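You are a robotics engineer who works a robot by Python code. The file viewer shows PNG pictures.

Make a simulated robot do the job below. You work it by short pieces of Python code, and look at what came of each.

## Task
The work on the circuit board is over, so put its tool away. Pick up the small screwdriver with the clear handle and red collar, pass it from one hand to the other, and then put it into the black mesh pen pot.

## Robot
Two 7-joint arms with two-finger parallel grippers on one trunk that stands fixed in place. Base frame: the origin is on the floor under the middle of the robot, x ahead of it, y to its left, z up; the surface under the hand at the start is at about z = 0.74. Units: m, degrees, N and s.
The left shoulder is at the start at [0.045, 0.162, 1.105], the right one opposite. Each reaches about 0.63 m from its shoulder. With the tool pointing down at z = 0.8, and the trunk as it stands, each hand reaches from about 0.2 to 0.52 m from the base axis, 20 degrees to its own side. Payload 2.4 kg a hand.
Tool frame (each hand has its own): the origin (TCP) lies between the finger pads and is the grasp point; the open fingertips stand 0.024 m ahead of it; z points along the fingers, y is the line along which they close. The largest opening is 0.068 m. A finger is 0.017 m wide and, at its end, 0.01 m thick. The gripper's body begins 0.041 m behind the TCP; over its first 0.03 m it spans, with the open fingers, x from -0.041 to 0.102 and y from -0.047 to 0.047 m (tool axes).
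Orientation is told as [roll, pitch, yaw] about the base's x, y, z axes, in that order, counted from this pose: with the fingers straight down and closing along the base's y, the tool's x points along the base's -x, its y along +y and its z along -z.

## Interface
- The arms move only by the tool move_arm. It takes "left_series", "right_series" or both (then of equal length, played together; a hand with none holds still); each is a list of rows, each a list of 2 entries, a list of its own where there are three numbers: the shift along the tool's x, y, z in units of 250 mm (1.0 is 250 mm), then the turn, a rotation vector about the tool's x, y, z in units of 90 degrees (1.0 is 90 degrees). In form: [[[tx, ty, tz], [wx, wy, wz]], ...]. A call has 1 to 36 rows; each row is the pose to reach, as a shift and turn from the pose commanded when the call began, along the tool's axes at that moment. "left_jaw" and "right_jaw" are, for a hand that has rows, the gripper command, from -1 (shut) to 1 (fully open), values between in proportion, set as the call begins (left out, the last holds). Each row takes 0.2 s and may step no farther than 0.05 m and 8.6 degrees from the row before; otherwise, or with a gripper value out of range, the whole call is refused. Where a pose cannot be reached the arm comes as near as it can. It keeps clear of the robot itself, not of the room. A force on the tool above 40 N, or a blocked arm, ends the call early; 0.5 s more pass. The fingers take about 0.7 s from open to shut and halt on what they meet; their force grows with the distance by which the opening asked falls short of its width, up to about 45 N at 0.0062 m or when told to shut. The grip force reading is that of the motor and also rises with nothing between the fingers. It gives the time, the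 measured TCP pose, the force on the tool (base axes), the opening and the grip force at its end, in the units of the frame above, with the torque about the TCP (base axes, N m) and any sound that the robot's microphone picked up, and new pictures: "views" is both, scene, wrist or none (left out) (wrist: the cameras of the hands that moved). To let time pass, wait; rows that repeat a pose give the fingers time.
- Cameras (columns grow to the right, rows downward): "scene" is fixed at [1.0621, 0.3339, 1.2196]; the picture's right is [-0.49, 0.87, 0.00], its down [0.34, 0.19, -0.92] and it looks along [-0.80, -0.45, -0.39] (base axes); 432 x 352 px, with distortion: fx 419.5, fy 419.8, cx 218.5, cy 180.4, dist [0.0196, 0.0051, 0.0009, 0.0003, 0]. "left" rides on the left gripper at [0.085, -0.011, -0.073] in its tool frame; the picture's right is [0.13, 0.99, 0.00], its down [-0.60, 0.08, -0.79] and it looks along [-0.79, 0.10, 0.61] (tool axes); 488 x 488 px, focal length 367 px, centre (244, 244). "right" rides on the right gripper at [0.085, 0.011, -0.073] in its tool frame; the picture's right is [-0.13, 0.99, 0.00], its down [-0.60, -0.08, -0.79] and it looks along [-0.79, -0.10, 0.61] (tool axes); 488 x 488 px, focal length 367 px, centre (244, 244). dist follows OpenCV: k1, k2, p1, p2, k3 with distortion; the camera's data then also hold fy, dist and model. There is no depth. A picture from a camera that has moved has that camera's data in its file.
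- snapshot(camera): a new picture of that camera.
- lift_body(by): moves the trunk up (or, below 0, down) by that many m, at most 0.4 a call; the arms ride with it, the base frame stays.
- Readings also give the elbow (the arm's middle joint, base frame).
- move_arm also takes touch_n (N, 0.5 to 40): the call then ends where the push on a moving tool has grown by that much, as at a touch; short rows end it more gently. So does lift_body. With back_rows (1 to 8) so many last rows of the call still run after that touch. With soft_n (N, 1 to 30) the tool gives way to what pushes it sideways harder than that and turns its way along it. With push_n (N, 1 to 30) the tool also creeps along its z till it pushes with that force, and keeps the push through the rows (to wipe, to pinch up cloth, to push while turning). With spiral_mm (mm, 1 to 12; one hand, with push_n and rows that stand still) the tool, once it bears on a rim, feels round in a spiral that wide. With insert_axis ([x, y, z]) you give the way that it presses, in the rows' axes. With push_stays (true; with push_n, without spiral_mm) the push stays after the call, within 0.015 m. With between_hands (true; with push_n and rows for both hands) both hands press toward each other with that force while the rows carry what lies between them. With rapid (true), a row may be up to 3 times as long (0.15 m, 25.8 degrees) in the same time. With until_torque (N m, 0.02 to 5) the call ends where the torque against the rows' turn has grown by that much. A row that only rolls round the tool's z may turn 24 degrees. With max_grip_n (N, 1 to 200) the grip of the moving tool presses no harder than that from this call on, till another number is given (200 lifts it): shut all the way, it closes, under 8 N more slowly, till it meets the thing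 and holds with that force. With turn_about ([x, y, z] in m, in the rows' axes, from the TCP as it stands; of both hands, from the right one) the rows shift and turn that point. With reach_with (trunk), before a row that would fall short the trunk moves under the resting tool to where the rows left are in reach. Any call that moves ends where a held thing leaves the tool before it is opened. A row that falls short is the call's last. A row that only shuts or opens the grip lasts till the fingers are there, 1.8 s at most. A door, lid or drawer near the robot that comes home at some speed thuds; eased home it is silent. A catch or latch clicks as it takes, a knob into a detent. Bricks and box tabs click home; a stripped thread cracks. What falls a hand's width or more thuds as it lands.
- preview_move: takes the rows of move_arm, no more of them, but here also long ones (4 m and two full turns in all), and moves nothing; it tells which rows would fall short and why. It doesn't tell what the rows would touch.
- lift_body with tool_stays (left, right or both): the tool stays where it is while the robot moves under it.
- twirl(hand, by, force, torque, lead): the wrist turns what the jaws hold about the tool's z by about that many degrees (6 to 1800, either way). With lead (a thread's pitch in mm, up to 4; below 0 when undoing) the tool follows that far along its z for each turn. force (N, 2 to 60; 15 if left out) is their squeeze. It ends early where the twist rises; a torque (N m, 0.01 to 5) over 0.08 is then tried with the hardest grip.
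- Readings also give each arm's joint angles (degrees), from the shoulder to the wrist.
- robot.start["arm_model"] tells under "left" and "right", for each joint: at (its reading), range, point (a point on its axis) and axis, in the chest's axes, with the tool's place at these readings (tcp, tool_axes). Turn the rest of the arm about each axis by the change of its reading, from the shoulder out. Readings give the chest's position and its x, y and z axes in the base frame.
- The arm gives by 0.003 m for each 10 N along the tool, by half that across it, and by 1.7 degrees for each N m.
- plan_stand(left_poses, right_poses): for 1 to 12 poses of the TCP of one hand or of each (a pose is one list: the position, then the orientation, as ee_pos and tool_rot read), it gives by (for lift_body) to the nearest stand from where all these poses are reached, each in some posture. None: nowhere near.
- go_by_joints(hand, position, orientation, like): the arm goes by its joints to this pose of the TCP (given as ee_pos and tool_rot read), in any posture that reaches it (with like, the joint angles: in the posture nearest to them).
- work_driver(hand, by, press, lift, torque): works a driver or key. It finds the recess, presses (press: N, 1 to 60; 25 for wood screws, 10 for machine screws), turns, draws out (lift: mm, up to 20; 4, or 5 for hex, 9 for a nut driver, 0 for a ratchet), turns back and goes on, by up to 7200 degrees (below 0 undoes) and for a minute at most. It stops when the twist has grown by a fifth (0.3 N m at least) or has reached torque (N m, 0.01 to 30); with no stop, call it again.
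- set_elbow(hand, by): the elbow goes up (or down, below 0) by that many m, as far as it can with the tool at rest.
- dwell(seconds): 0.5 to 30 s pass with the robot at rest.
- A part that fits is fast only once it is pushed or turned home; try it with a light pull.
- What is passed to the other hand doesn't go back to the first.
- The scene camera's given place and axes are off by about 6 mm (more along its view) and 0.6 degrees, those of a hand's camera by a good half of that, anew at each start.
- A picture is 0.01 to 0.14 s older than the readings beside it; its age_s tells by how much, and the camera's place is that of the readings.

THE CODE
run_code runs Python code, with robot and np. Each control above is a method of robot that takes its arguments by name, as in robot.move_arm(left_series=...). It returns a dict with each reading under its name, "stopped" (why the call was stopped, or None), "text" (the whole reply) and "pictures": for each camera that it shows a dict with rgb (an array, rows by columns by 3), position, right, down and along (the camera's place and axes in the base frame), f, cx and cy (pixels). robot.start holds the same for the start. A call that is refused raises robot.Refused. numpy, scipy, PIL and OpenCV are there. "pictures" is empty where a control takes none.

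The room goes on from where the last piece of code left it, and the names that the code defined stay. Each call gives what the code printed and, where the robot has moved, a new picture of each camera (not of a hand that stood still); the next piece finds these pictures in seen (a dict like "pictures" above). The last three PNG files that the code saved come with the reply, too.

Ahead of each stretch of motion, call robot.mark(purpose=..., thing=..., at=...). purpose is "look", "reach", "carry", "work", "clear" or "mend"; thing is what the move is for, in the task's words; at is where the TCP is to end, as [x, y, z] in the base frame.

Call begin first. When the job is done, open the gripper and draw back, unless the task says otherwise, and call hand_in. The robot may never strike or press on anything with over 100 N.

Request:
begin()

```text
The code runs in /workdir/runs/start0.
clock: 0.0
left_ee_pos: [0.4208, 0.1714, 1.0706]
left_tool_rot: [0.0, 0.2, 0.0]
left_force: [0.8, 0.5, 0.2]
left_moment: [0.01, 0.01, -0.02]
left_finger_gap: 0.0682
left_finger_force: 0.0
left_joint angles: [104.2, 36.6, -70.1, 77.5, 91.2, -115.5, 42.3]
left_elbow: [0.2513, 0.2813, 1.1422]
right_ee_pos: [0.3603, -0.1098, 1.1253]
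right_tool_rot: [0.0, 0.1, 0.0]
right_force: [0.8, 0.8, -0.2]
right_moment: [0.03, 0.04, -0.01]
right_finger_gap: 0.068
right_finger_force: 0.1
right_joint angles: [118.0, 33.2, -76.2, 88.6, -70.5, 115.2, -117.8]
right_elbow: [0.243, -0.2699, 1.1941]
trunk travel left (down, up): [-0.319, 0.53]
chest position: [0.0309, 0.0005, 1.1067]
chest axes: [[0.9941, 0.0, -0.1085], [0.0, 1.0, -0.0003], [0.1085, 0.0003, 0.9941]]
at 0 s; pictures: scene, right, left
```

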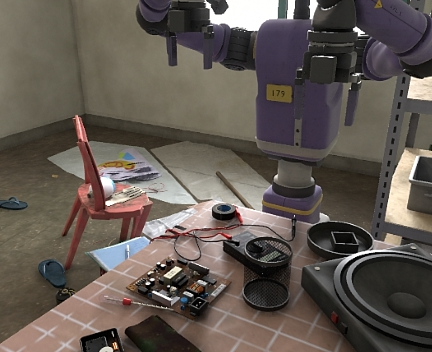

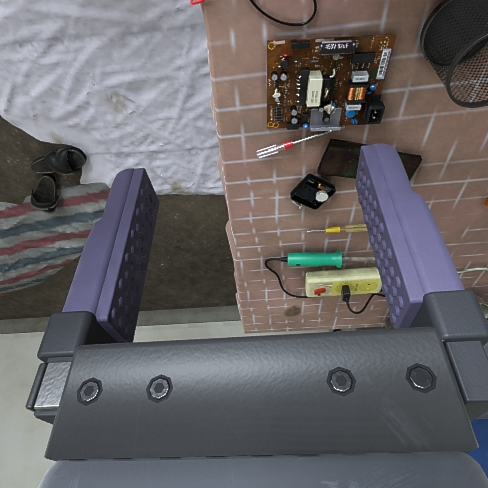

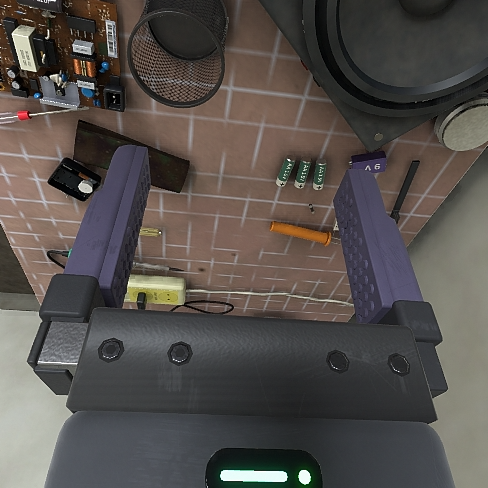

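```python
from PIL import Image
import cv2, json
S=robot.start
print(S.keys())
P=S['pictures']
for k,v in P.items():
    print(k,{a:(b if a!='rgb' else b.shape) for a,b in v.items()})
print(S['arm_model'])
def crop(p,box,s,name):
    im=Image.fromarray(p['rgb']).crop(box); im=im.resize((im.width*s,im.height*s),Image.BICUBIC); im.save(name)
crop(P['scene'],(80,190,330,352),5,'a.png')
crop(P['right'],(230,0,488,230),5,'b.png')
crop(P['left'],(0,0,250,230),5,'c.png')
```

```text
dict_keys(['stopped', 'text', 'clock', 'left_ee_pos', 'left_tool_rot', 'left_force', 'left_moment', 'left_finger_gap', 'left_finger_force', 'left_joint angles', 'left_elbow', 'right_ee_pos', 'right_tool_rot', 'right_force', 'right_moment', 'right_finger_gap', 'right_finger_force', 'right_joint angles', 'right_elbow', 'trunk travel left (down, up)', 'chest position', 'chest axes', 'pictures', 'arm_model'])
scene {'position': array([1.0621, 0.3339, 1.2196]), 'right': array([-0.4914,  0.8709,  0.    ]), 'down': array([ 0.3439,  0.1941, -0.9187]), 'along': array([-0.8001, -0.4515, -0.3949]), 'f': 419.5, 'cx': 218.5, 'cy': 180.4, 'fy': 419.8, 'dist': array([0.0196, 0.0051, 0.0009, 0.0003, 0.    ]), 'model': 'radial', 'age_s': 0.039, 'rgb': (352, 432, 3)}
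right {'position': array([ 0.2759, -0.0985,  1.1991]), 'right': array([0.1293, 0.9916, 0.    ]), 'down': array([ 0.6045, -0.0788,  0.7927]), 'along': array([ 0.786 , -0.1025, -0.6096]), 'f': 366.7, 'cx': 244.0, 'cy': 244.0, 'age_s': 0.05, 'rgb': (488, 488, 3)}
left {'position': array([0.3359, 0.1583, 1.1435]), 'right': array([-1.293e-01,  9.916e-01, -2.000e-04]), 'down': array([0.6052, 0.0791, 0.7921]), 'along': array([ 0.7855,  0.1022, -0.6103]), 'f': 366.7, 'cx': 244.0, 'cy': 244.0, 'age_s': 0.027, 'rgb': (488, 488, 3)}
{'left': {'at': [104.18, 36.56, -70.11, 77.48, 91.24, -115.45, 42.33], 'range': [[-66.0, 170.0], [-23.0, 147.0], [-147.0, 147.0], [2.0, 144.0], [-164.0, 164.0], [-115.0, 115.0], [-172.0, 172.0]], 'point': [[0.0138, 0.1008, -0.0001], [0.0138, 0.1619, -0.0001], [0.0696, 0.2047, 0.0144], [0.2117, 0.2846, 0.0604], [0.2725, 0.2612, 0.0983], [0.3648, 0.1698, 0.1737], [0.371, 0.1699, 0.1191]], 'axis': [[0.0, -1.0, -0.0003], [-0.2505, -0.0003, 0.9681], [-0.7776, -0.5956, -0.2014], [0.4318, -0.2731, -0.8597], [-0.6148, 0.6083, -0.502], [-0.6692, -0.7392, -0.0762], [-0.1127, -0.0004, 0.9936]], 'slides': [False, False, False, False, False, False, False], 'tcp': [0.3835, 0.1699, 0.0088], 'tool_axes': [[-0.9936, 0.0001, -0.1127], [0.0001, 1.0, 0.0004], [0.1127, 0.0004, -0.9936]]}, 'right': {'at': [118.04, 33.15, -76.23, 88.65, -70.51, 115.23, -117.78], 'range': [[-66.0, 170.0], [-23.0, 147.0], [-147.0, 147.0], [2.0, 144.0], [-164.0, 164.0], [-115.0, 115.0], [-172.0, 172.0]], 'point': [[0.0138, -0.1014, -0.0002], [0.0138, -0.1625, -0.0002], [0.0666, -0.2018, 0.0284], [0.1993, -0.2721, 0.107], [0.2446, -0.2304, 0.1505], [0.3004, -0.1103, 0.2212], [0.3066, -0.1103, 0.1666]], 'axis': [[0.0, -1.0, -0.0003], [0.4751, 0.0003, -0.88], [0.7367, -0.547, 0.3976], [-0.576, -0.1995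, 0.7928], [0.3716, 0.7999, 0.4713], [-0.8786, 0.467, -0.1], [0.1131, 0.0, -0.9936]], 'slides': [False, False, False, False, False, False, False], 'tcp': [0.3192, -0.1103, 0.0563], 'tool_axes': [[-0.9936, 0.001, -0.1131], [0.001, 1.0, 0.0002], [0.1131, 0.0, -0.9936]]}}
at 0 s; pictures: a.png, b.png, c.png
```

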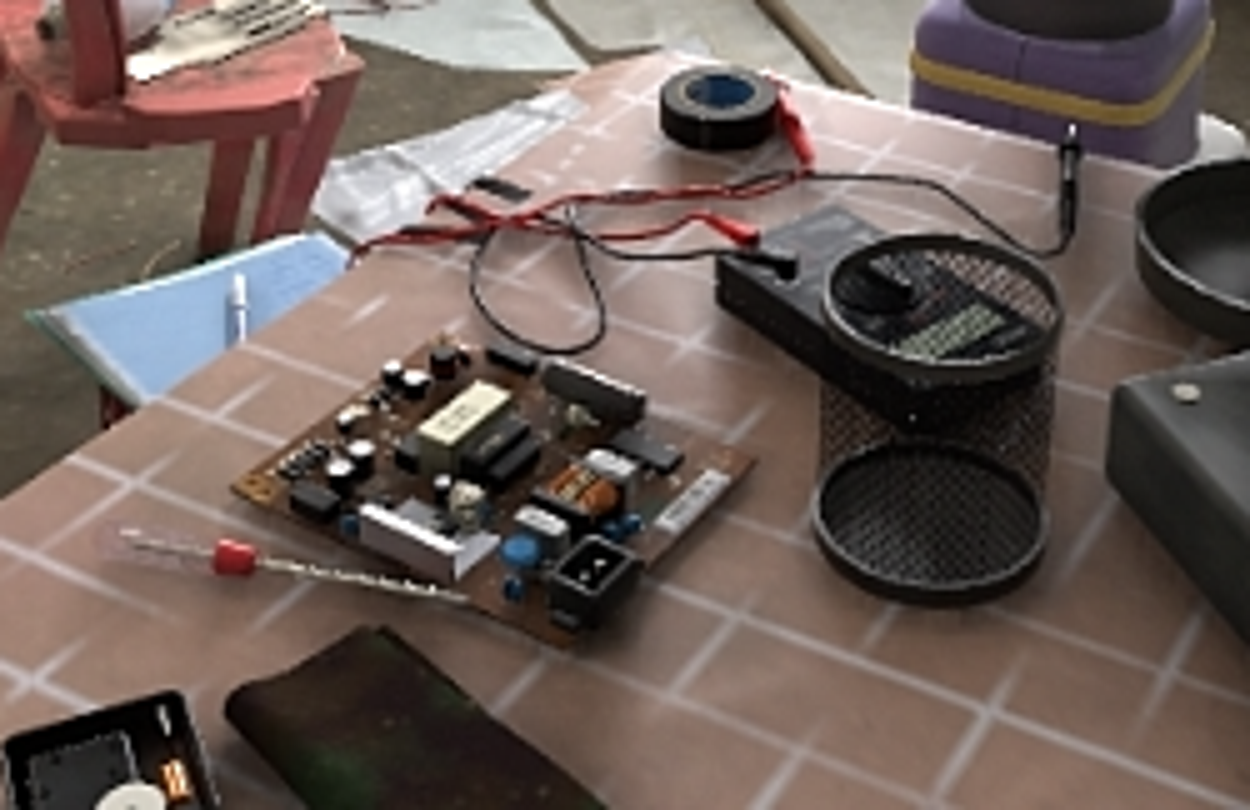

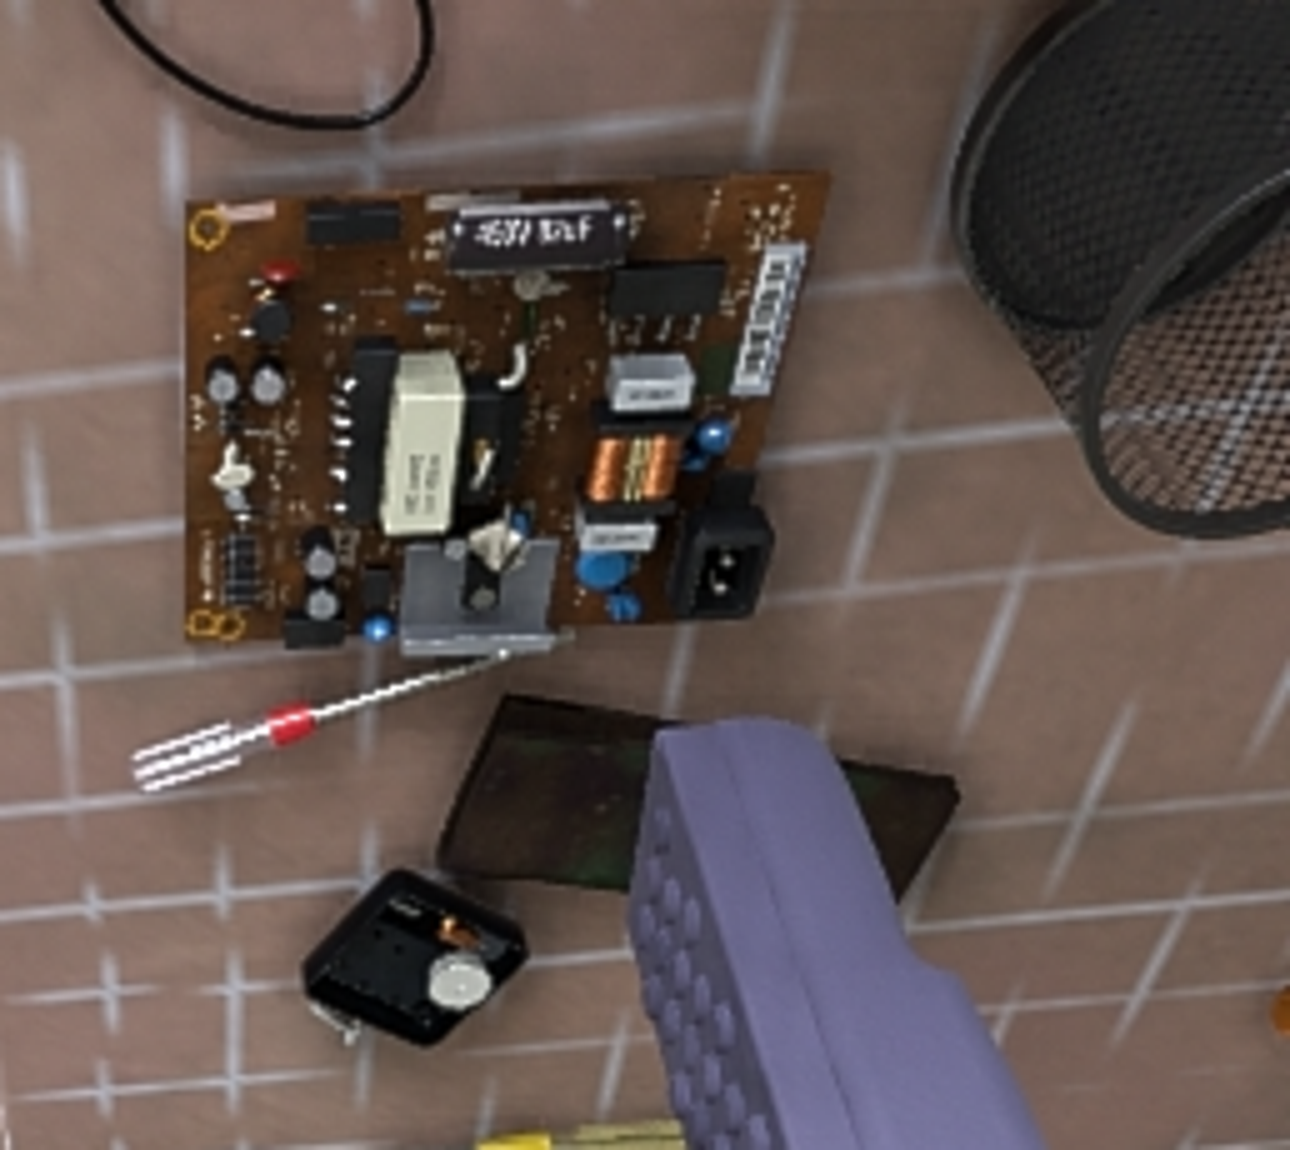

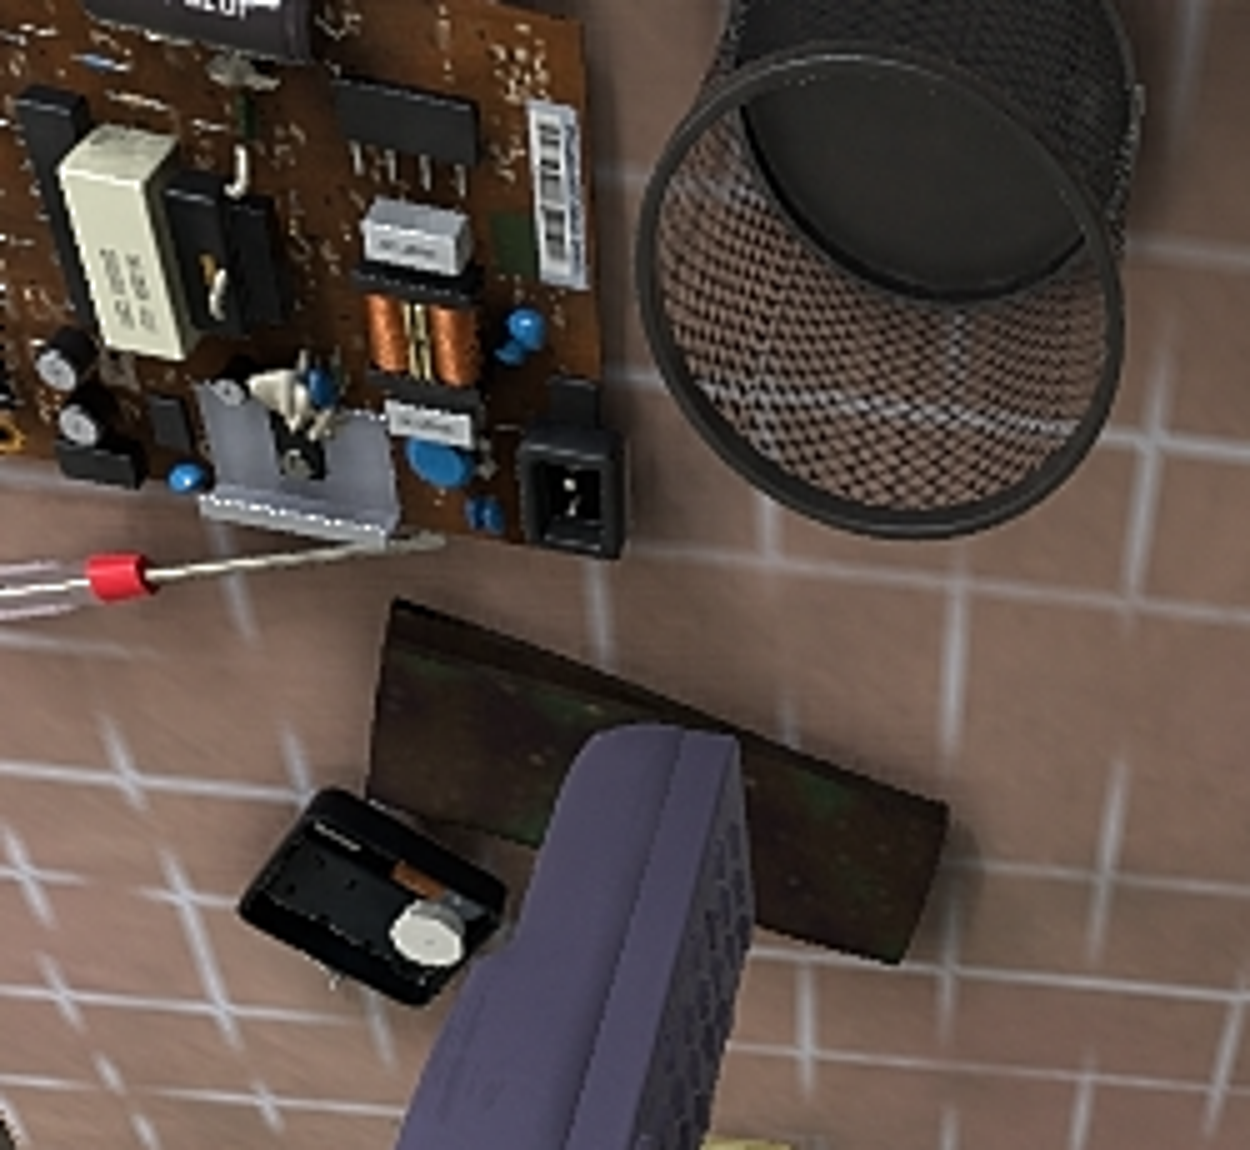

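```python
from scipy.spatial.transform import Rotation as Rot
def ray(p,u,v):
    if 'dist' in p:
        K=np.array([[p['f'],0,p['cx']],[0,p['fy'],p['cy']],[0,0,1]])
        x,y=cv2.undistortPoints(np.array([[[u,v]]],float),K,np.array(p['dist']))[0,0]
    else: x=(u-p['cx'])/p['f']; y=(v-p['cy'])/p['f']
    d=np.array(p['along'])+x*np.array(p['right'])+y*np.array(p['down'])
    return np.array(p['position']),d/np.linalg.norm(d)
def proj(p,X):
    d=np.array(X)-p['position']; c=np.array([d@p['right'],d@p['down'],d@p['along']])
    if 'dist' in p:
        K=np.array([[p['f'],0,p['cx']],[0,p['fy'],p['cy']],[0,0,1]])
        return cv2.projectPoints(c[None],np.zeros(3),np.zeros(3),K,np.array(p['dist']))[0][0,0]
    return np.array([p['cx']+p['f']*c[0]/c[2],p['cy']+p['f']*c[1]/c[2]])
def tri(rs):
    A=sum(np.eye(3)-np.outer(d,d) for o,d in rs); b=sum((np.eye(3)-np.outer(d,d))@o for o,d in rs)
    X=np.linalg.solve(A,b)
    return X.round(4),[round(float(np.linalg.norm(np.cross(X-o,d))),4) for o,d in rs]
def onz(r,z):
    o,d=r; return (o+d*(z-o[2])/d[2]).round(4)
# crop coords -> pixel
def sc(u,v): return ray(P['scene'],80+u/5-.5,190+v/5-.5)
def rc(u,v): return ray(P['right'],230+u/5-.5,v/5-.5)
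def lc(u,v): return ray(P['left'],u/5-.5,v/5-.5)
print('collar',tri([sc(234,557),rc(291,723),lc(118,578)]),tri([rc(291,723),lc(118,578)]))
print('tip',tri([sc(470,598),rc(574,635),lc(444,540)]))
print('end',tri([sc(105,541),rc(138,772)]))
print('board corner',tri([sc(757,457),rc(831,172),lc(582,18)]))
print('board corner',tri([sc(230,489),rc(185,641)]))
print('blue',tri([sc(350,526),rc(377,628),lc(186,478)]))
print('wheel',tri([sc(132,803),rc(459,982),lc(427,937)]))
for z in (.74,.745,.75):
  print(z,onz(rc(291,723),z),onz(lc(118,578),z),onz(sc(234,557),z),onz(rc(138,772),z),onz(rc(574,635),z))
print('pot top',tri([sc(942,304),lc(880,292)]))
print('pot bottom',onz(sc(930,520),.745))
crop(P['right'],(245,115,355,170),12,'b.png')
crop(P['scene'],(90,275,190,325),12,'a.png')
```

```text
collar (array([ 0.6316, -0.0818,  0.7424]), [0.0082, 0.0048, 0.0036]) (array([ 0.6294, -0.0779,  0.7417]), [0.0006, 0.0006])
tip (array([6.094e-01, 5.000e-04, 7.437e-01]), [0.0076, 0.004, 0.0038])
end (array([ 0.6454, -0.1304,  0.7418]), [0.0058, 0.0058])
board corner (array([0.4907, 0.0485, 0.742 ]), [0.0096, 0.0054, 0.0045])
board corner (array([ 0.6008, -0.1125,  0.7408]), [0.0062, 0.0062])
blue (array([ 0.6003, -0.0562,  0.744 ]), [0.0083, 0.0047, 0.0037])
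wheel (array([ 0.7378, -0.0278,  0.7523]), [0.0074, 0.0031, 0.0044])
0.74 [ 0.63   -0.0778  0.74  ] [ 0.6313 -0.0792  0.74  ] [ 0.6289 -0.094   0.74  ] [ 0.6424 -0.1257  0.74  ] [0.6096 0.0046 0.74  ]
0.745 [ 0.6261 -0.0781  0.745 ] [ 0.6277 -0.0762  0.745 ] [ 0.6335 -0.0896  0.745 ] [ 0.6384 -0.1254  0.745 ] [0.6059 0.0035 0.745 ]
0.75 [ 0.6223 -0.0783  0.75  ] [ 0.624  -0.0733  0.75  ] [ 0.638  -0.0851  0.75  ] [ 0.6344 -0.1251  0.75  ] [0.6023 0.0024 0.75  ]
pot top (array([0.4933, 0.1147, 0.8302]), [0.0056, 0.0056])
pot bottom [0.4982 0.1106 0.745 ]
at 0 s; pictures: b.png, a.png
```

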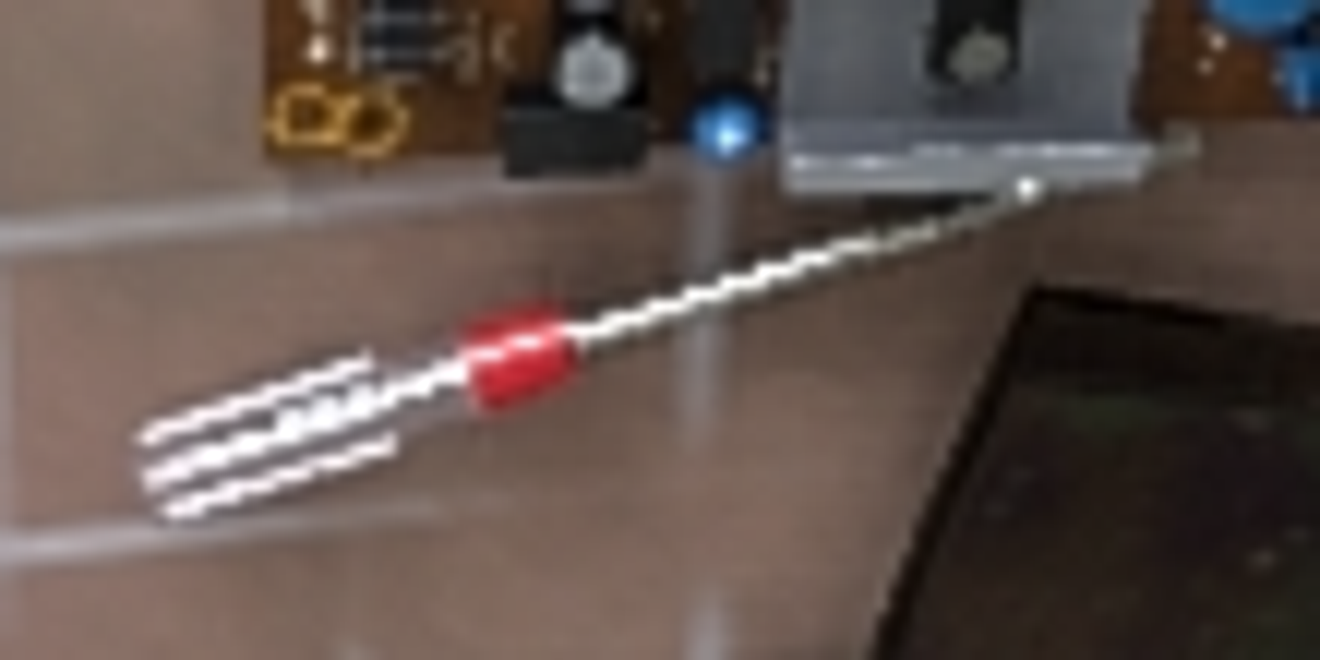

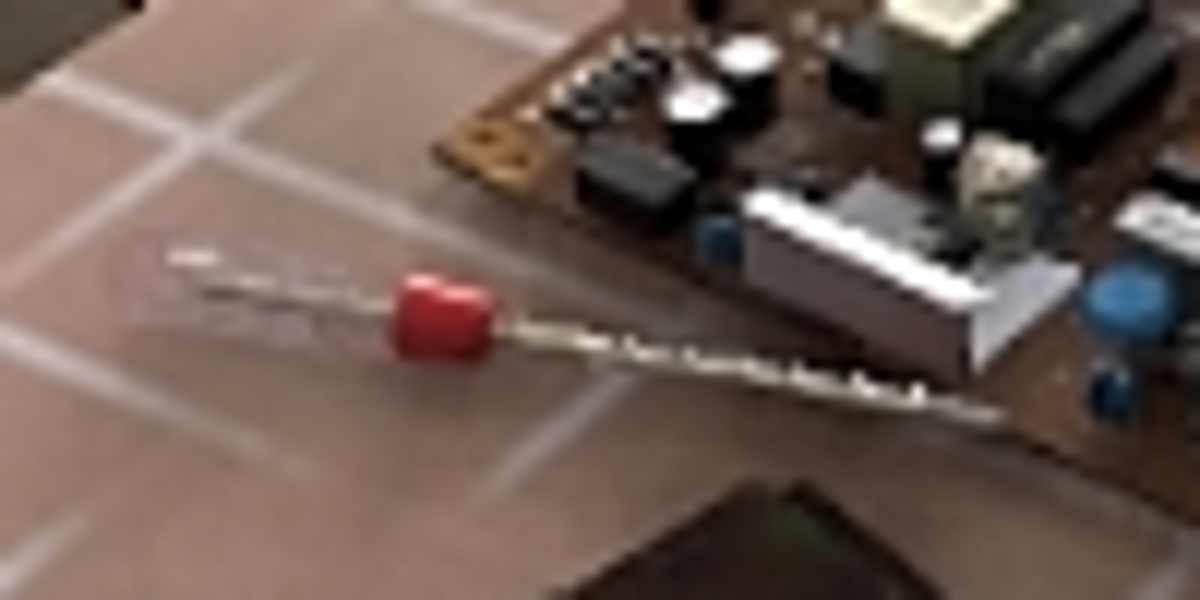

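```python
R0=np.diag([-1.,1,-1])
def Rm(rpy): return Rot.from_euler('xyz',rpy,degrees=True).as_matrix()@R0
def rpy(R): return Rot.from_matrix(R@R0.T).as_euler('xyz',degrees=True)
def t(f,**k):
    try:
        r=f(**k); print(r['text']); return r
    except robot.Refused as e: print('refused',e)
t(robot.plan_stand,right_poses=[[0.631,-0.084,0.762,0,0,-75]])
t(robot.plan_stand,right_poses=[[0.631,-0.084,0.762,0,0,-75],[0.631,-0.084,0.85,0,0,-75]])
t(robot.plan_stand,left_poses=[[0.493,0.118,0.88,0,0,0],[0.493,0.118,1.0,0,0,0]])
t(robot.plan_stand,right_poses=[[0.631,-0.084,0.762,0,0,-75],[0.47,0.0,0.95,0,-90,45]],left_poses=[[0.493,0.118,0.88,0,0,0],[0.493,0.118,1.0,0,0,0],[0.47,0,1.03,0,0,0]])
Image.fromarray(P['scene']['rgb']).resize((1296,1056),Image.BICUBIC).save('a.png')
```

```text
by: None
by: None
by: None
by: None
at 0 s; pictures: scene, a.png
```

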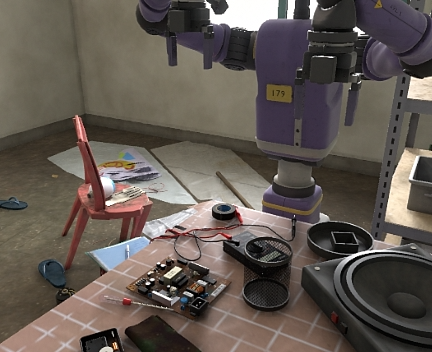

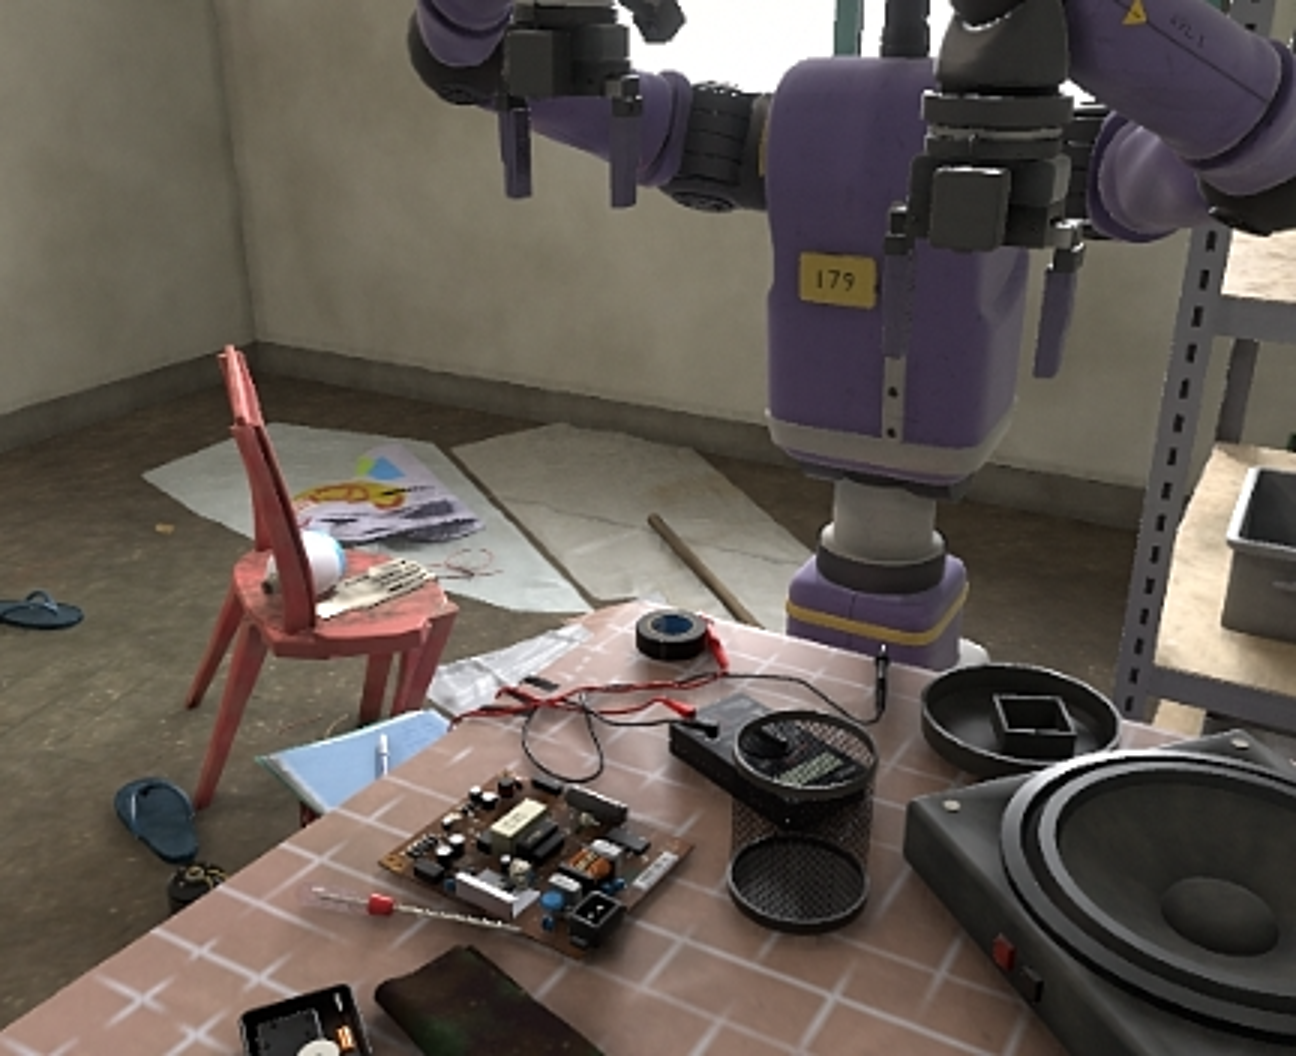

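```python
r=t(robot.plan_stand,left_poses=[[0.42,0.17,1.0,0,0,0]]); print(r)
for x in (0.45,0.5,0.55,0.6,0.63):
    print(x,end=' ');t(robot.plan_stand,right_poses=[[x,-0.084,0.762,0,0,-75]])
for z in (.88,.95,1.0):
    print(z,end=' ');t(robot.plan_stand,left_poses=[[0.493,0.118,z,0,0,0]])
AM=S['arm_model']
def fk(h,q,cp=None,cR=None,pts=False):
    m=AM[h]
    if cp is None: cp=np.array(S['chest position']); cR=np.array(S['chest axes']).T
    R=np.eye(3);p=np.zeros(3);J=[]
    for i in range(7):
        a=np.array(m['axis'][i]);a/=np.linalg.norm(a);c=np.array(m['point'][i])
        J.append(cp+cR@(R@c+p))
        Ri=Rot.from_rotvec(a*np.radians(q[i]-m['at'][i])).as_matrix()
        p=p+R@(c-Ri@c);R=R@Ri
    tp=cp+cR@(R@np.array(m['tcp'])+p); tR=cR@R@np.array(m['tool_axes']).T
    return (tp,tR,np.array(J)) if pts else (tp,tR)
for h in ('left','right'):
    tp,tR,J=fk(h,S[h+'_joint angles'],pts=True); print(tp.round(4),rpy(tR).round(1)); print(J.round(3)); print(np.linalg.norm(J[3]-J[1]),np.linalg.norm(J[5]-J[3]),np.linalg.norm(tp-J[5]))
```

```text
by: 0.0
{'stopped': None, 'text': 'by: 0.0', 'by': 0.0, 'pictures': {}}
0.45 by: -0.2
0.5 by: -0.3
0.55 by: None
0.6 by: None
0.63 by: None
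0.88 by: -0.1
0.95 by: None
1.0 by: None
[0.413  0.1708 1.074 ] [ 0.1 -0.3  0. ]
[[0.045 0.101 1.105]
 [0.045 0.162 1.105]
 [0.102 0.205 1.113]
 [0.248 0.285 1.144]
 [0.312 0.262 1.175]
 [0.412 0.171 1.24 ]
 [0.413 0.171 1.185]]
0.24058649679768498 0.22238392222524042 0.16595754593891096
[ 0.3545 -0.11    1.128 ] [ 0.1 -0.2 -0.1]
[[ 0.045 -0.101  1.105]
 [ 0.045 -0.162  1.105]
 [ 0.1   -0.201  1.128]
 [ 0.241 -0.272  1.191]
 [ 0.29  -0.23   1.23 ]
 [ 0.354 -0.11   1.294]
 [ 0.354 -0.11   1.239]]
0.24065163902447048 0.2223586949256077 0.1659688136244627
at 0 s; pictures: scene
```

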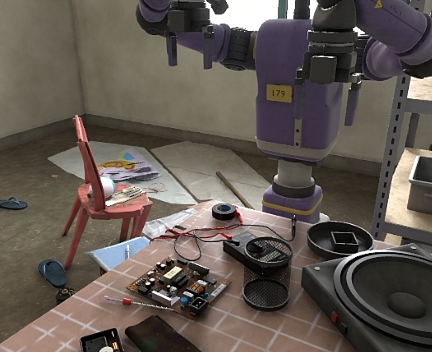

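```python
def ps(h,*poses):
    try: return robot.plan_stand(**{h+'_poses':[[float(a) for a in p] for p in poses]})['by']
    except robot.Refused as e: return 'ref '+str(e)
for z in (0.5,0.65,0.78,0.9,1.1,1.4):
    print(z,[(x,ps('right',[x,-0.162,z,0,-90,0])) for x in (0.55,0.6,0.64,0.66,0.68,0.72,0.78)])
def rows_rel(p0,Ra,poses):
    return [[list(map(float,Ra.T@(np.array(p)-p0)/0.25)),list(map(float,Rot.from_matrix(Ra.T@R).as_rotvec(degrees=True)/90))] for p,R in poses]
p0=np.array(S['right_ee_pos']);Ra=Rm(S['right_tool_rot'])
t(robot.preview_move,right_series=rows_rel(p0,Ra,[([0.631,-0.084,0.762],Rm([0,0,-75]))]))
```

```text
0.5 [(0.55, -0.3), (0.6, None), (0.64, None), (0.66, None), (0.68, None), (0.72, None), (0.78, None)]
0.65 [(0.55, -0.3), (0.6, -0.3), (0.64, -0.3), (0.66, -0.3), (0.68, -0.3), (0.72, None), (0.78, None)]
0.78 [(0.55, -0.2), (0.6, -0.2), (0.64, -0.3), (0.66, -0.3), (0.68, -0.3), (0.72, None), (0.78, None)]
0.9 [(0.55, -0.1), (0.6, -0.2), (0.64, -0.3), (0.66, -0.3), (0.68, -0.3), (0.72, None), (0.78, None)]
1.1 [(0.55, 0.0), (0.6, -0.1), (0.64, -0.1), (0.66, None), (0.68, None), (0.72, None), (0.78, None)]
1.4 [(0.55, 0.2), (0.6, 0.3), (0.64, None), (0.66, None), (0.68, None), (0.72, None), (0.78, None)]
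right hand would fall short: row 1 (row 1: the arm is stretched; short by 0.21 m and 35.0 degrees; no clear posture reaches the last pose from here; with reach_with the robot looks for a place from which the rows are in reach)
at 0 s; pictures: scene
```

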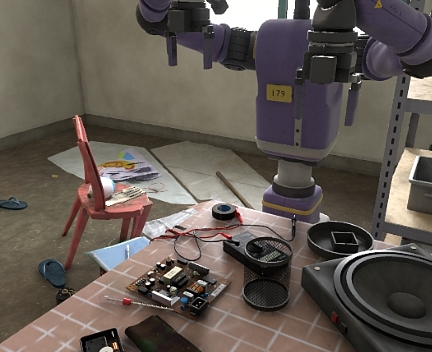

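```python
def bis(f,lo,hi,n=6):
    for i in range(n):
        m=(lo+hi)/2
        if f(m): lo=m
        else: hi=m
    return lo
B=[]
for z in (0.5,0.6,0.7,0.8,0.9,0.98):
    x=bis(lambda x:ps('right',[x,-0.162,z,0,-90,0]) is not None,0.55,0.74,7); B.append((x,z)); print(z,round(x,4),ps('right',[x,-0.162,z,0,-90,0]))
x=bis(lambda x:ps('right',[x,-0.1,0.762,0,0,-75]) is not None,0.5,0.56,5);print('down',x)
for th in (20,30,40,50):
    print(th,ps('right',[0.633-0.018*np.sin(np.radians(th)),-0.1,0.745+0.018*np.cos(np.radians(th)),0,-th,0]))
```

```text
0.5 0.596 -0.3
0.6 0.6658 -0.3
0.7 0.7014 -0.3
0.8 0.7133 -0.3
0.9 0.7014 -0.3
0.98 0.6806 -0.2
down 0.5225
20 None
30 None
40 -0.3
50 -0.3
at 0 s; pictures: scene
```

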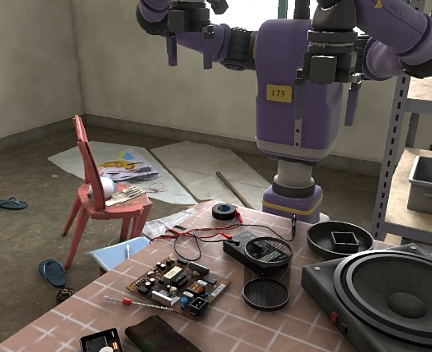

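```python
def ortho(p,z=0.738,x0=0.15,x1=0.8,y0=-0.3,y1=0.45,s=1400):
    xs=np.arange(x1,x0,-1/s);ys=np.arange(y1,y0,-1/s)
    X,Y=np.meshgrid(xs,ys,indexing='ij');D=np.stack([X,Y,np.full_like(X,z)],-1)-p['position']
    a=D@p['along'];x=D@p['right']/a;y=D@p['down']/a
    if 'dist' in p:
        k=p['dist'];r2=x*x+y*y;g=1+k[0]*r2+k[1]*r2*r2;x,y=x*g+2*k[2]*x*y+k[3]*(r2+2*x*x),y*g+k[2]*(r2+2*y*y)+2*k[3]*x*y
    im=cv2.remap(p['rgb'],(p['cx']+p['f']*x).astype('f4'),(p['cy']+p['f']*y).astype('f4'),cv2.INTER_CUBIC)
    st=0.05 if s<3000 else 0.02
    for gx in np.arange(np.ceil(x0/st)*st,x1,st):
        r=int((x1-gx)*s);cv2.line(im,(0,r),(12,r),(0,255,0),1);cv2.putText(im,'%.2f'%gx,(14,r+4),0,.4,(0,255,0))
        for gy in np.arange(np.ceil(y0/st)*st,y1,st): cv2.circle(im,(int((y1-gy)*s),r),1,(0,255,0),-1)
    for gy in np.arange(np.ceil(y0/st)*st,y1,st): cv2.putText(im,'%.2f'%gy,(int((y1-gy)*s)-15,12),0,.4,(0,255,0))
    return Image.fromarray(im)
ortho(P['scene']).save('a.png'); ortho(P['right'],x0=0.44,x1=0.76,y0=-0.22,y1=0.12,s=3200).save('b.png')
crop(P['right'],(20,130,488,400),3,'c.png')
for e in (2,10,20,30,40):
    q=list(S['right_joint angles']);q[3]=e;tp,tR,J=fk('right',q,pts=True);print(e,np.linalg.norm(J[5]-J[1]))
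for uv in [(293/1,93),(298,130),(257,137),(338,140)]:
    o,d=ray(P['scene'],*uv)
    print(uv,[(o+d*(y-o[1])/d[1]).round(3) for y in (-0.08,0,0.08)])
```

```text
2 0.4608760691738026
10 0.4628466841797243
20 0.46214393769301865
30 0.4579296332503188
40 0.45023595662429544
(293.0, 93) [array([-0.114, -0.08 ,  0.97 ]), array([0.113, 0.   , 1.018]), array([0.341, 0.08 , 1.066])]
(298, 130) [array([-0.186, -0.08 ,  0.839]), array([0.055, 0.   , 0.913]), array([0.297, 0.08 , 0.986])]
(257, 137) [array([ 0.131, -0.08 ,  0.903]), array([0.311, 0.   , 0.964]), array([0.491, 0.08 , 1.025])]
(338, 140) [array([-0.747, -0.08 ,  0.649]), array([-0.398,  0.   ,  0.76 ]), array([-0.048,  0.08 ,  0.87 ])]
at 0 s; pictures: a.png, b.png, c.png
```

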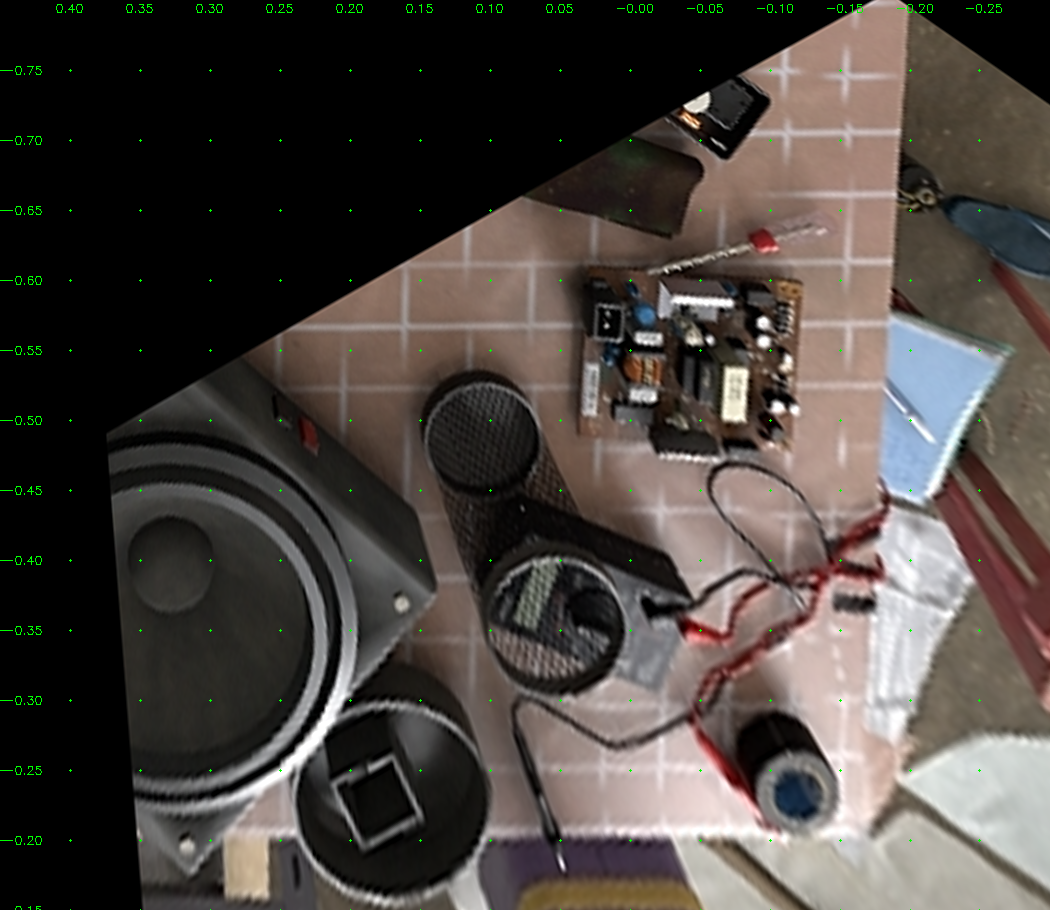

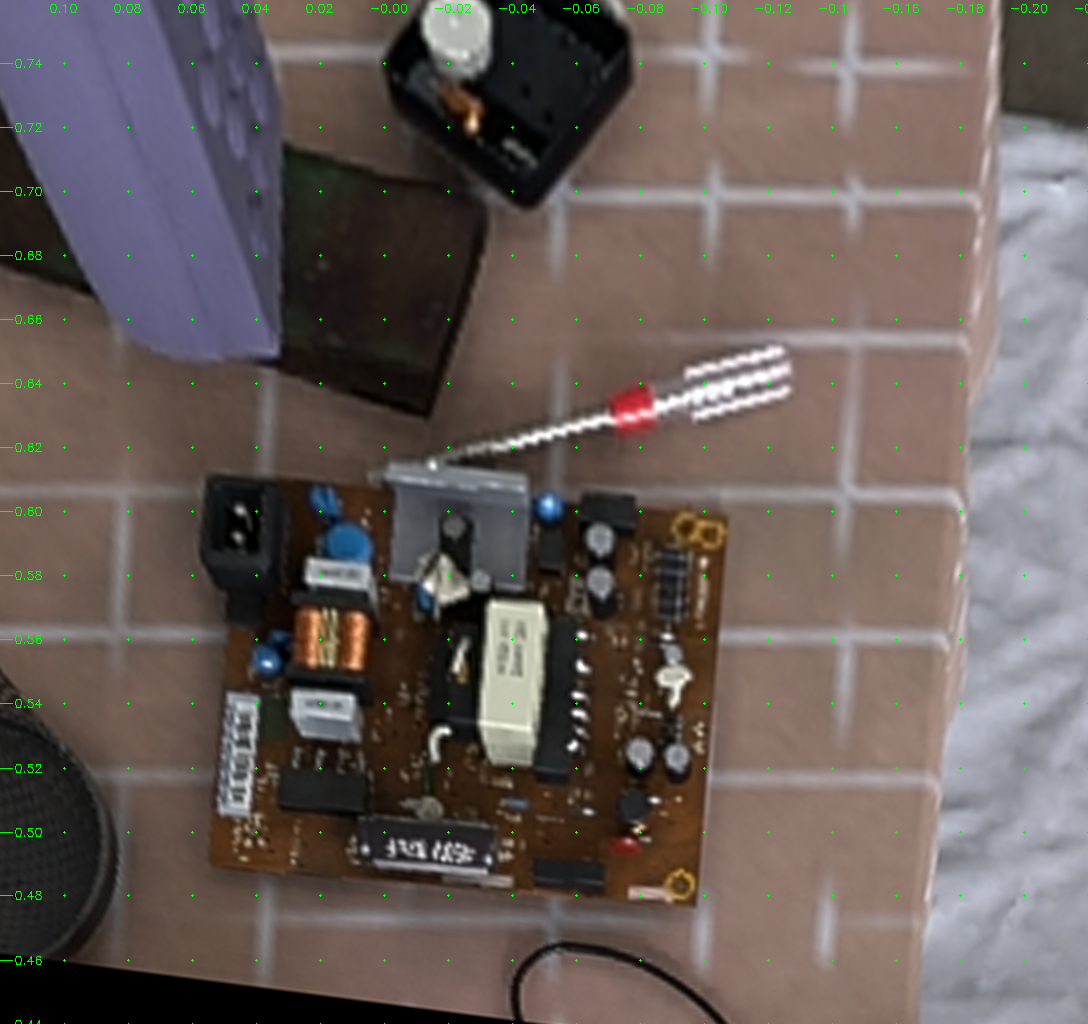

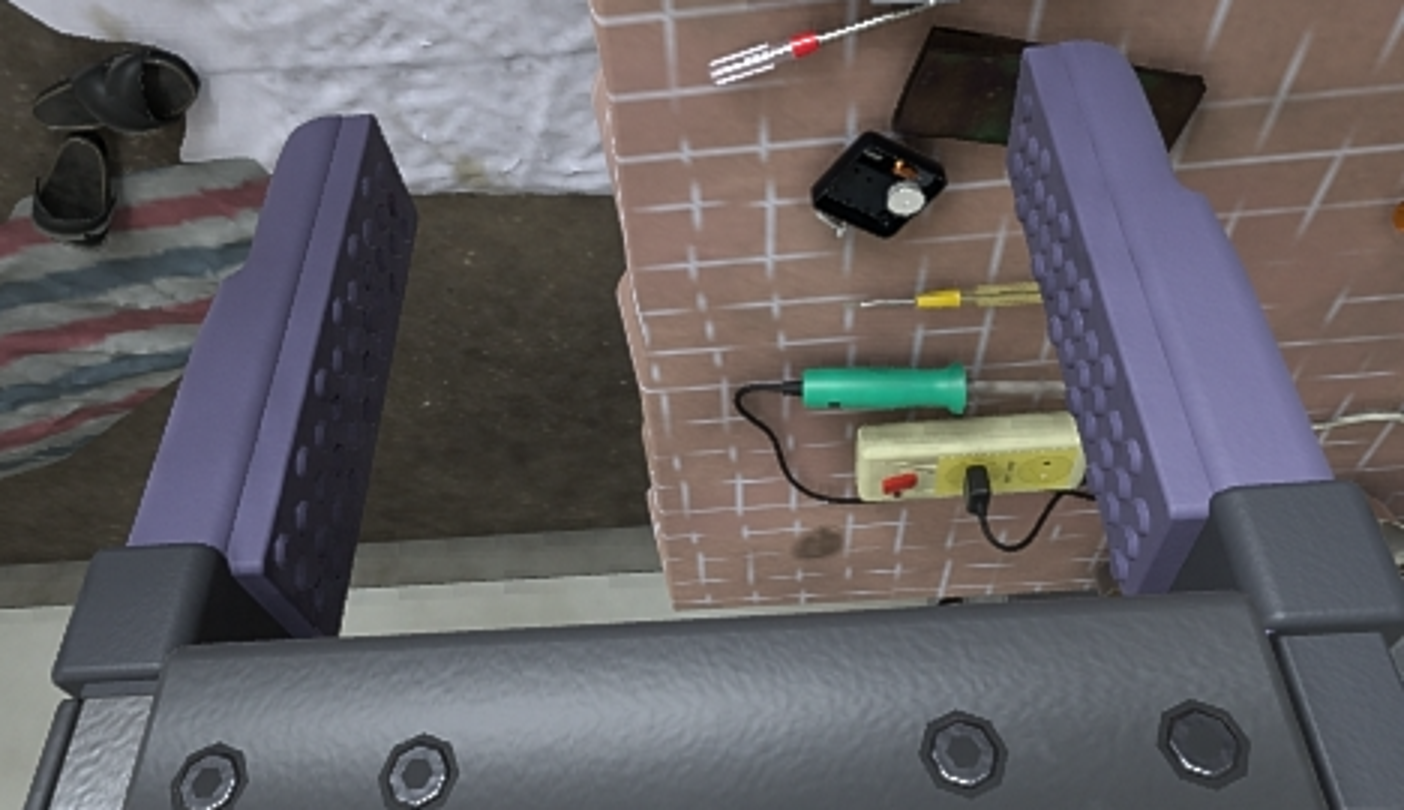

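```python
for by in (0,-0.1,-0.2,-0.3):
    z=1.105+by
    def ok(x):
        b=ps('right',[x,-0.162,z,0,-90,0]); return b is not None and b>=by-0.01
    print(by,round(bis(ok,0.62,0.73,7),4))
dS=np.array([-0.253,0.967,0]);dS/=np.linalg.norm(dS);nS=np.array([dS[1],-dS[0],0]);UP=np.array([0,0,1.])
def Rg(al,be=0,d=dS):
    n=np.array([d[1],-d[0],0]);a,b=np.radians([al,be])
    z0=np.sin(a)*n-np.cos(a)*UP; z=np.cos(b)*z0+np.sin(b)*d; x=np.cos(b)*d-np.sin(b)*z0
    return np.stack([x,np.cross(z,x),z],1)
C=np.array([0.628,-0.078,0.744])
for be in (0,-10,-20):
    print(be,-bis(lambda a:ps('right',list(C-0.024*Rg(-a,be)[:,2])+list(rpy(Rg(-a,be)))) is not None,-45,-20,6))
print(rpy(Rg(29)),Rg(29))
```

```text
0 0.638
-0.1 0.62
-0.2 0.6226
-0.3 0.7137
0 32.109375
-10 31.71875
-20 32.5
[ 29.           0.         -75.33812984] [[-0.25311418  0.84613895  0.46902248]
 [ 0.96743641  0.22137865  0.12271219]
 [ 0.          0.48480962 -0.87461971]]
at 0 s; pictures: scene
```

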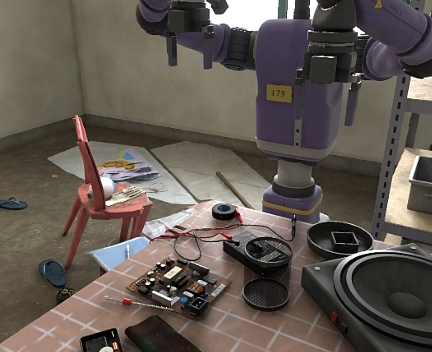

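```python
from scipy.spatial.transform import Slerp
def path(pa,Ra,pb,Rb,n=None,step=0.04,ang=7.5,ease=True):
    pa,pb=np.array(pa,float),np.array(pb,float)
    rv=Rot.from_matrix(Ra.T@Rb).as_rotvec()
    m=max(np.linalg.norm(pb-pa)/step,np.degrees(np.linalg.norm(rv))/ang)
    if n is None: n=max(1,int(np.ceil(m+(1 if ease else 0))))
    w=np.ones(n)
    if ease and n>2: w[0]=w[-1]=0.5
    s=np.cumsum(w)/w.sum()
    return [(pa+k*(pb-pa),Ra@Rot.from_rotvec(k*rv).as_matrix()) for k in s]
for x in (0.65,0.66,0.67,0.68,0.70):
    print(x,end=' ');r=t(robot.preview_move,right_series=rows_rel(p0,Ra,path(p0,Ra,[x,-0.162,1.105],Rm([0,-90,0]))))
print(r)
for z in (1.0,1.05,1.1,1.2):
    x=bis(lambda x:ps('right',[x,-0.162,z,0,-90,0]) is not None,0.6,0.72,6); print(z,round(x,4),ps('right',[x,-0.162,z,0,-90,0]))
```

```text
0.65 right hand would fall short: row 13, 14 (row 13: joint 5 at its end (1 is at the shoulder); short by 0.008 m and 3.0 degrees; another posture of the arm reaches the last pose; with reach_with the robot looks for a place from which the rows are in reach)
0.66 right hand would fall short: row 13, 14 (row 13: joint 5 at its end (1 is at the shoulder); short by 0.007 m and 2.0 degrees; another posture of the arm reaches the last pose; with reach_with the robot looks for a place from which the rows are in reach)
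0.67 right hand would fall short: row 13, 14 (row 13: joint 5 at its end (1 is at the shoulder); short by 0.004 m and 1.0 degrees; another posture of the arm reaches the last pose; with reach_with the robot looks for a place from which the rows are in reach)
0.68 right hand would fall short: row 14 (row 14: joint 5 at its end (1 is at the shoulder); short by 0.006 m and 2.0 degrees; the last pose is in reach with the trunk moved by -0.05 m; with reach_with the robot looks for a place from which the rows are in reach)
0.7 right hand would fall short: row 13, 14 (row 13: the arm is stretched; short by 0.014 m and 4.0 degrees; no clear posture reaches the last pose from here; with reach_with the robot looks for a place from which the rows are in reach)
{'stopped': None, 'text': 'right hand would fall short: row 13, 14 (row 13: the arm is stretched; short by 0.014 m and 4.0 degrees; no clear posture reaches the last pose from here; with reach_with the robot looks for a place from which the rows are in reach)', 'right hand would fall short': 'row 13, 14 (row 13: the arm is stretched; short by 0.014 m and 4.0 degrees; no clear posture reaches the last pose from here; with reach_with the robot looks for a place from which the rows are in reach)', 'pictures': {}}
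1.0 0.6769 -0.2
1.05 0.6637 -0.1
1.1 0.6562 -0.1
1.2 0.6394 0.0
at 0 s; pictures: scene
```

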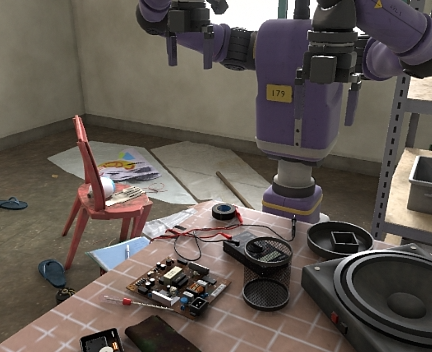

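```python
last=S
CMD={h:(np.array(S[h+'_ee_pos']),Rm(S[h+'_tool_rot'])) for h in ('left','right')}
def meas(h,r=None):
    r=r or last; return np.array(r[h+'_ee_pos']),Rm(r[h+'_tool_rot'])
def jaw(w): return float(2*w/0.068-1)
def prev(**paths):
    return t(robot.preview_move,**{h+'_series':rows_rel(*CMD[h],p) for h,p in paths.items()})
def go(left=None,right=None,**kw):
    global last
    paths={h:p for h,p in (('left',left),('right',right)) if p is not None}
    last=robot.move_arm(**{h+'_series':rows_rel(*CMD[h],p) for h,p in paths.items()},**kw)
    for h,p in paths.items():
        CMD[h]=(np.array(p[-1][0]),p[-1][1]) if last['stopped'] is None else meas(h)
    print(last['text']); return last
RL=Rm([0,-45,-50]); L0=np.array([0.41,0.11,1.0]); Rr0=np.array([0.515,-0.11,1.135])
pr=path(*CMD['right'],Rr0,Rg(28)); pl=path(*CMD['left'],L0,RL,n=len(pr)); print(len(pr))
prev(left=pl,right=pr)
print(ps('left',list(L0)+[0,-45,-50]))
```

```text
12
every row is in reach
0.0
at 0 s; pictures: scene
```

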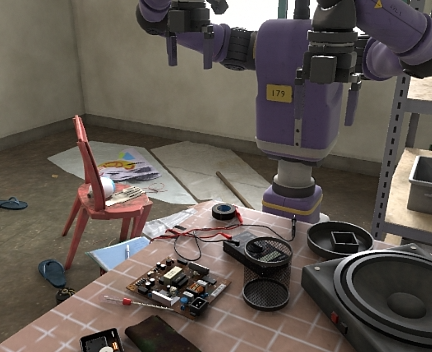

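```python
robot.mark(purpose="reach",thing="small screwdriver with the clear handle and red collar",at=[0.617,-0.081,0.766])
r=go(left=pl,right=pr,left_jaw=jaw(0.04),right_jaw=jaw(0.021))
```

```text
clock: 3.6
left_ee_pos: [0.4071, 0.1087, 1.0013]
left_tool_rot: [0.2, -44.9, -49.8]
left_force: [-0.5, 0.9, 0.2]
left_moment: [0.01, 0.06, 0.04]
left_finger_gap: 0.04
left_finger_force: 0.1
left_joint angles: [82.4, 61.5, -69.7, 118.0, 83.2, -55.6, 6.5]
left_elbow: [0.1796, 0.3612, 1.0819]
right_ee_pos: [0.5149, -0.1105, 1.1355]
right_tool_rot: [28.1, 0.1, -75.4]
right_force: [0.5, -0.5, 0.0]
right_moment: [0.0, 0.0, 0.0]
right_finger_gap: 0.0206
right_finger_force: 0.0
right_joint angles: [120.6, 23.6, -89.2, 58.0, -86.4, 84.4, -68.9]
right_elbow: [0.2533, -0.2346, 1.1998]
left joints allow a turn about the tool's z of: [170.0, -170.0]
right joints allow a turn about the tool's z of: [240.0, -100.0]
trunk travel left (down, up): [-0.319, 0.53]
chest position: [0.0308, 0.0008, 1.1062]
chest axes: [[0.9941, 0.0, -0.1086], [0.0, 1.0, -0.0006], [0.1086, 0.0006, 0.9941]]
at 4 s; pictures: scene, right, left
```

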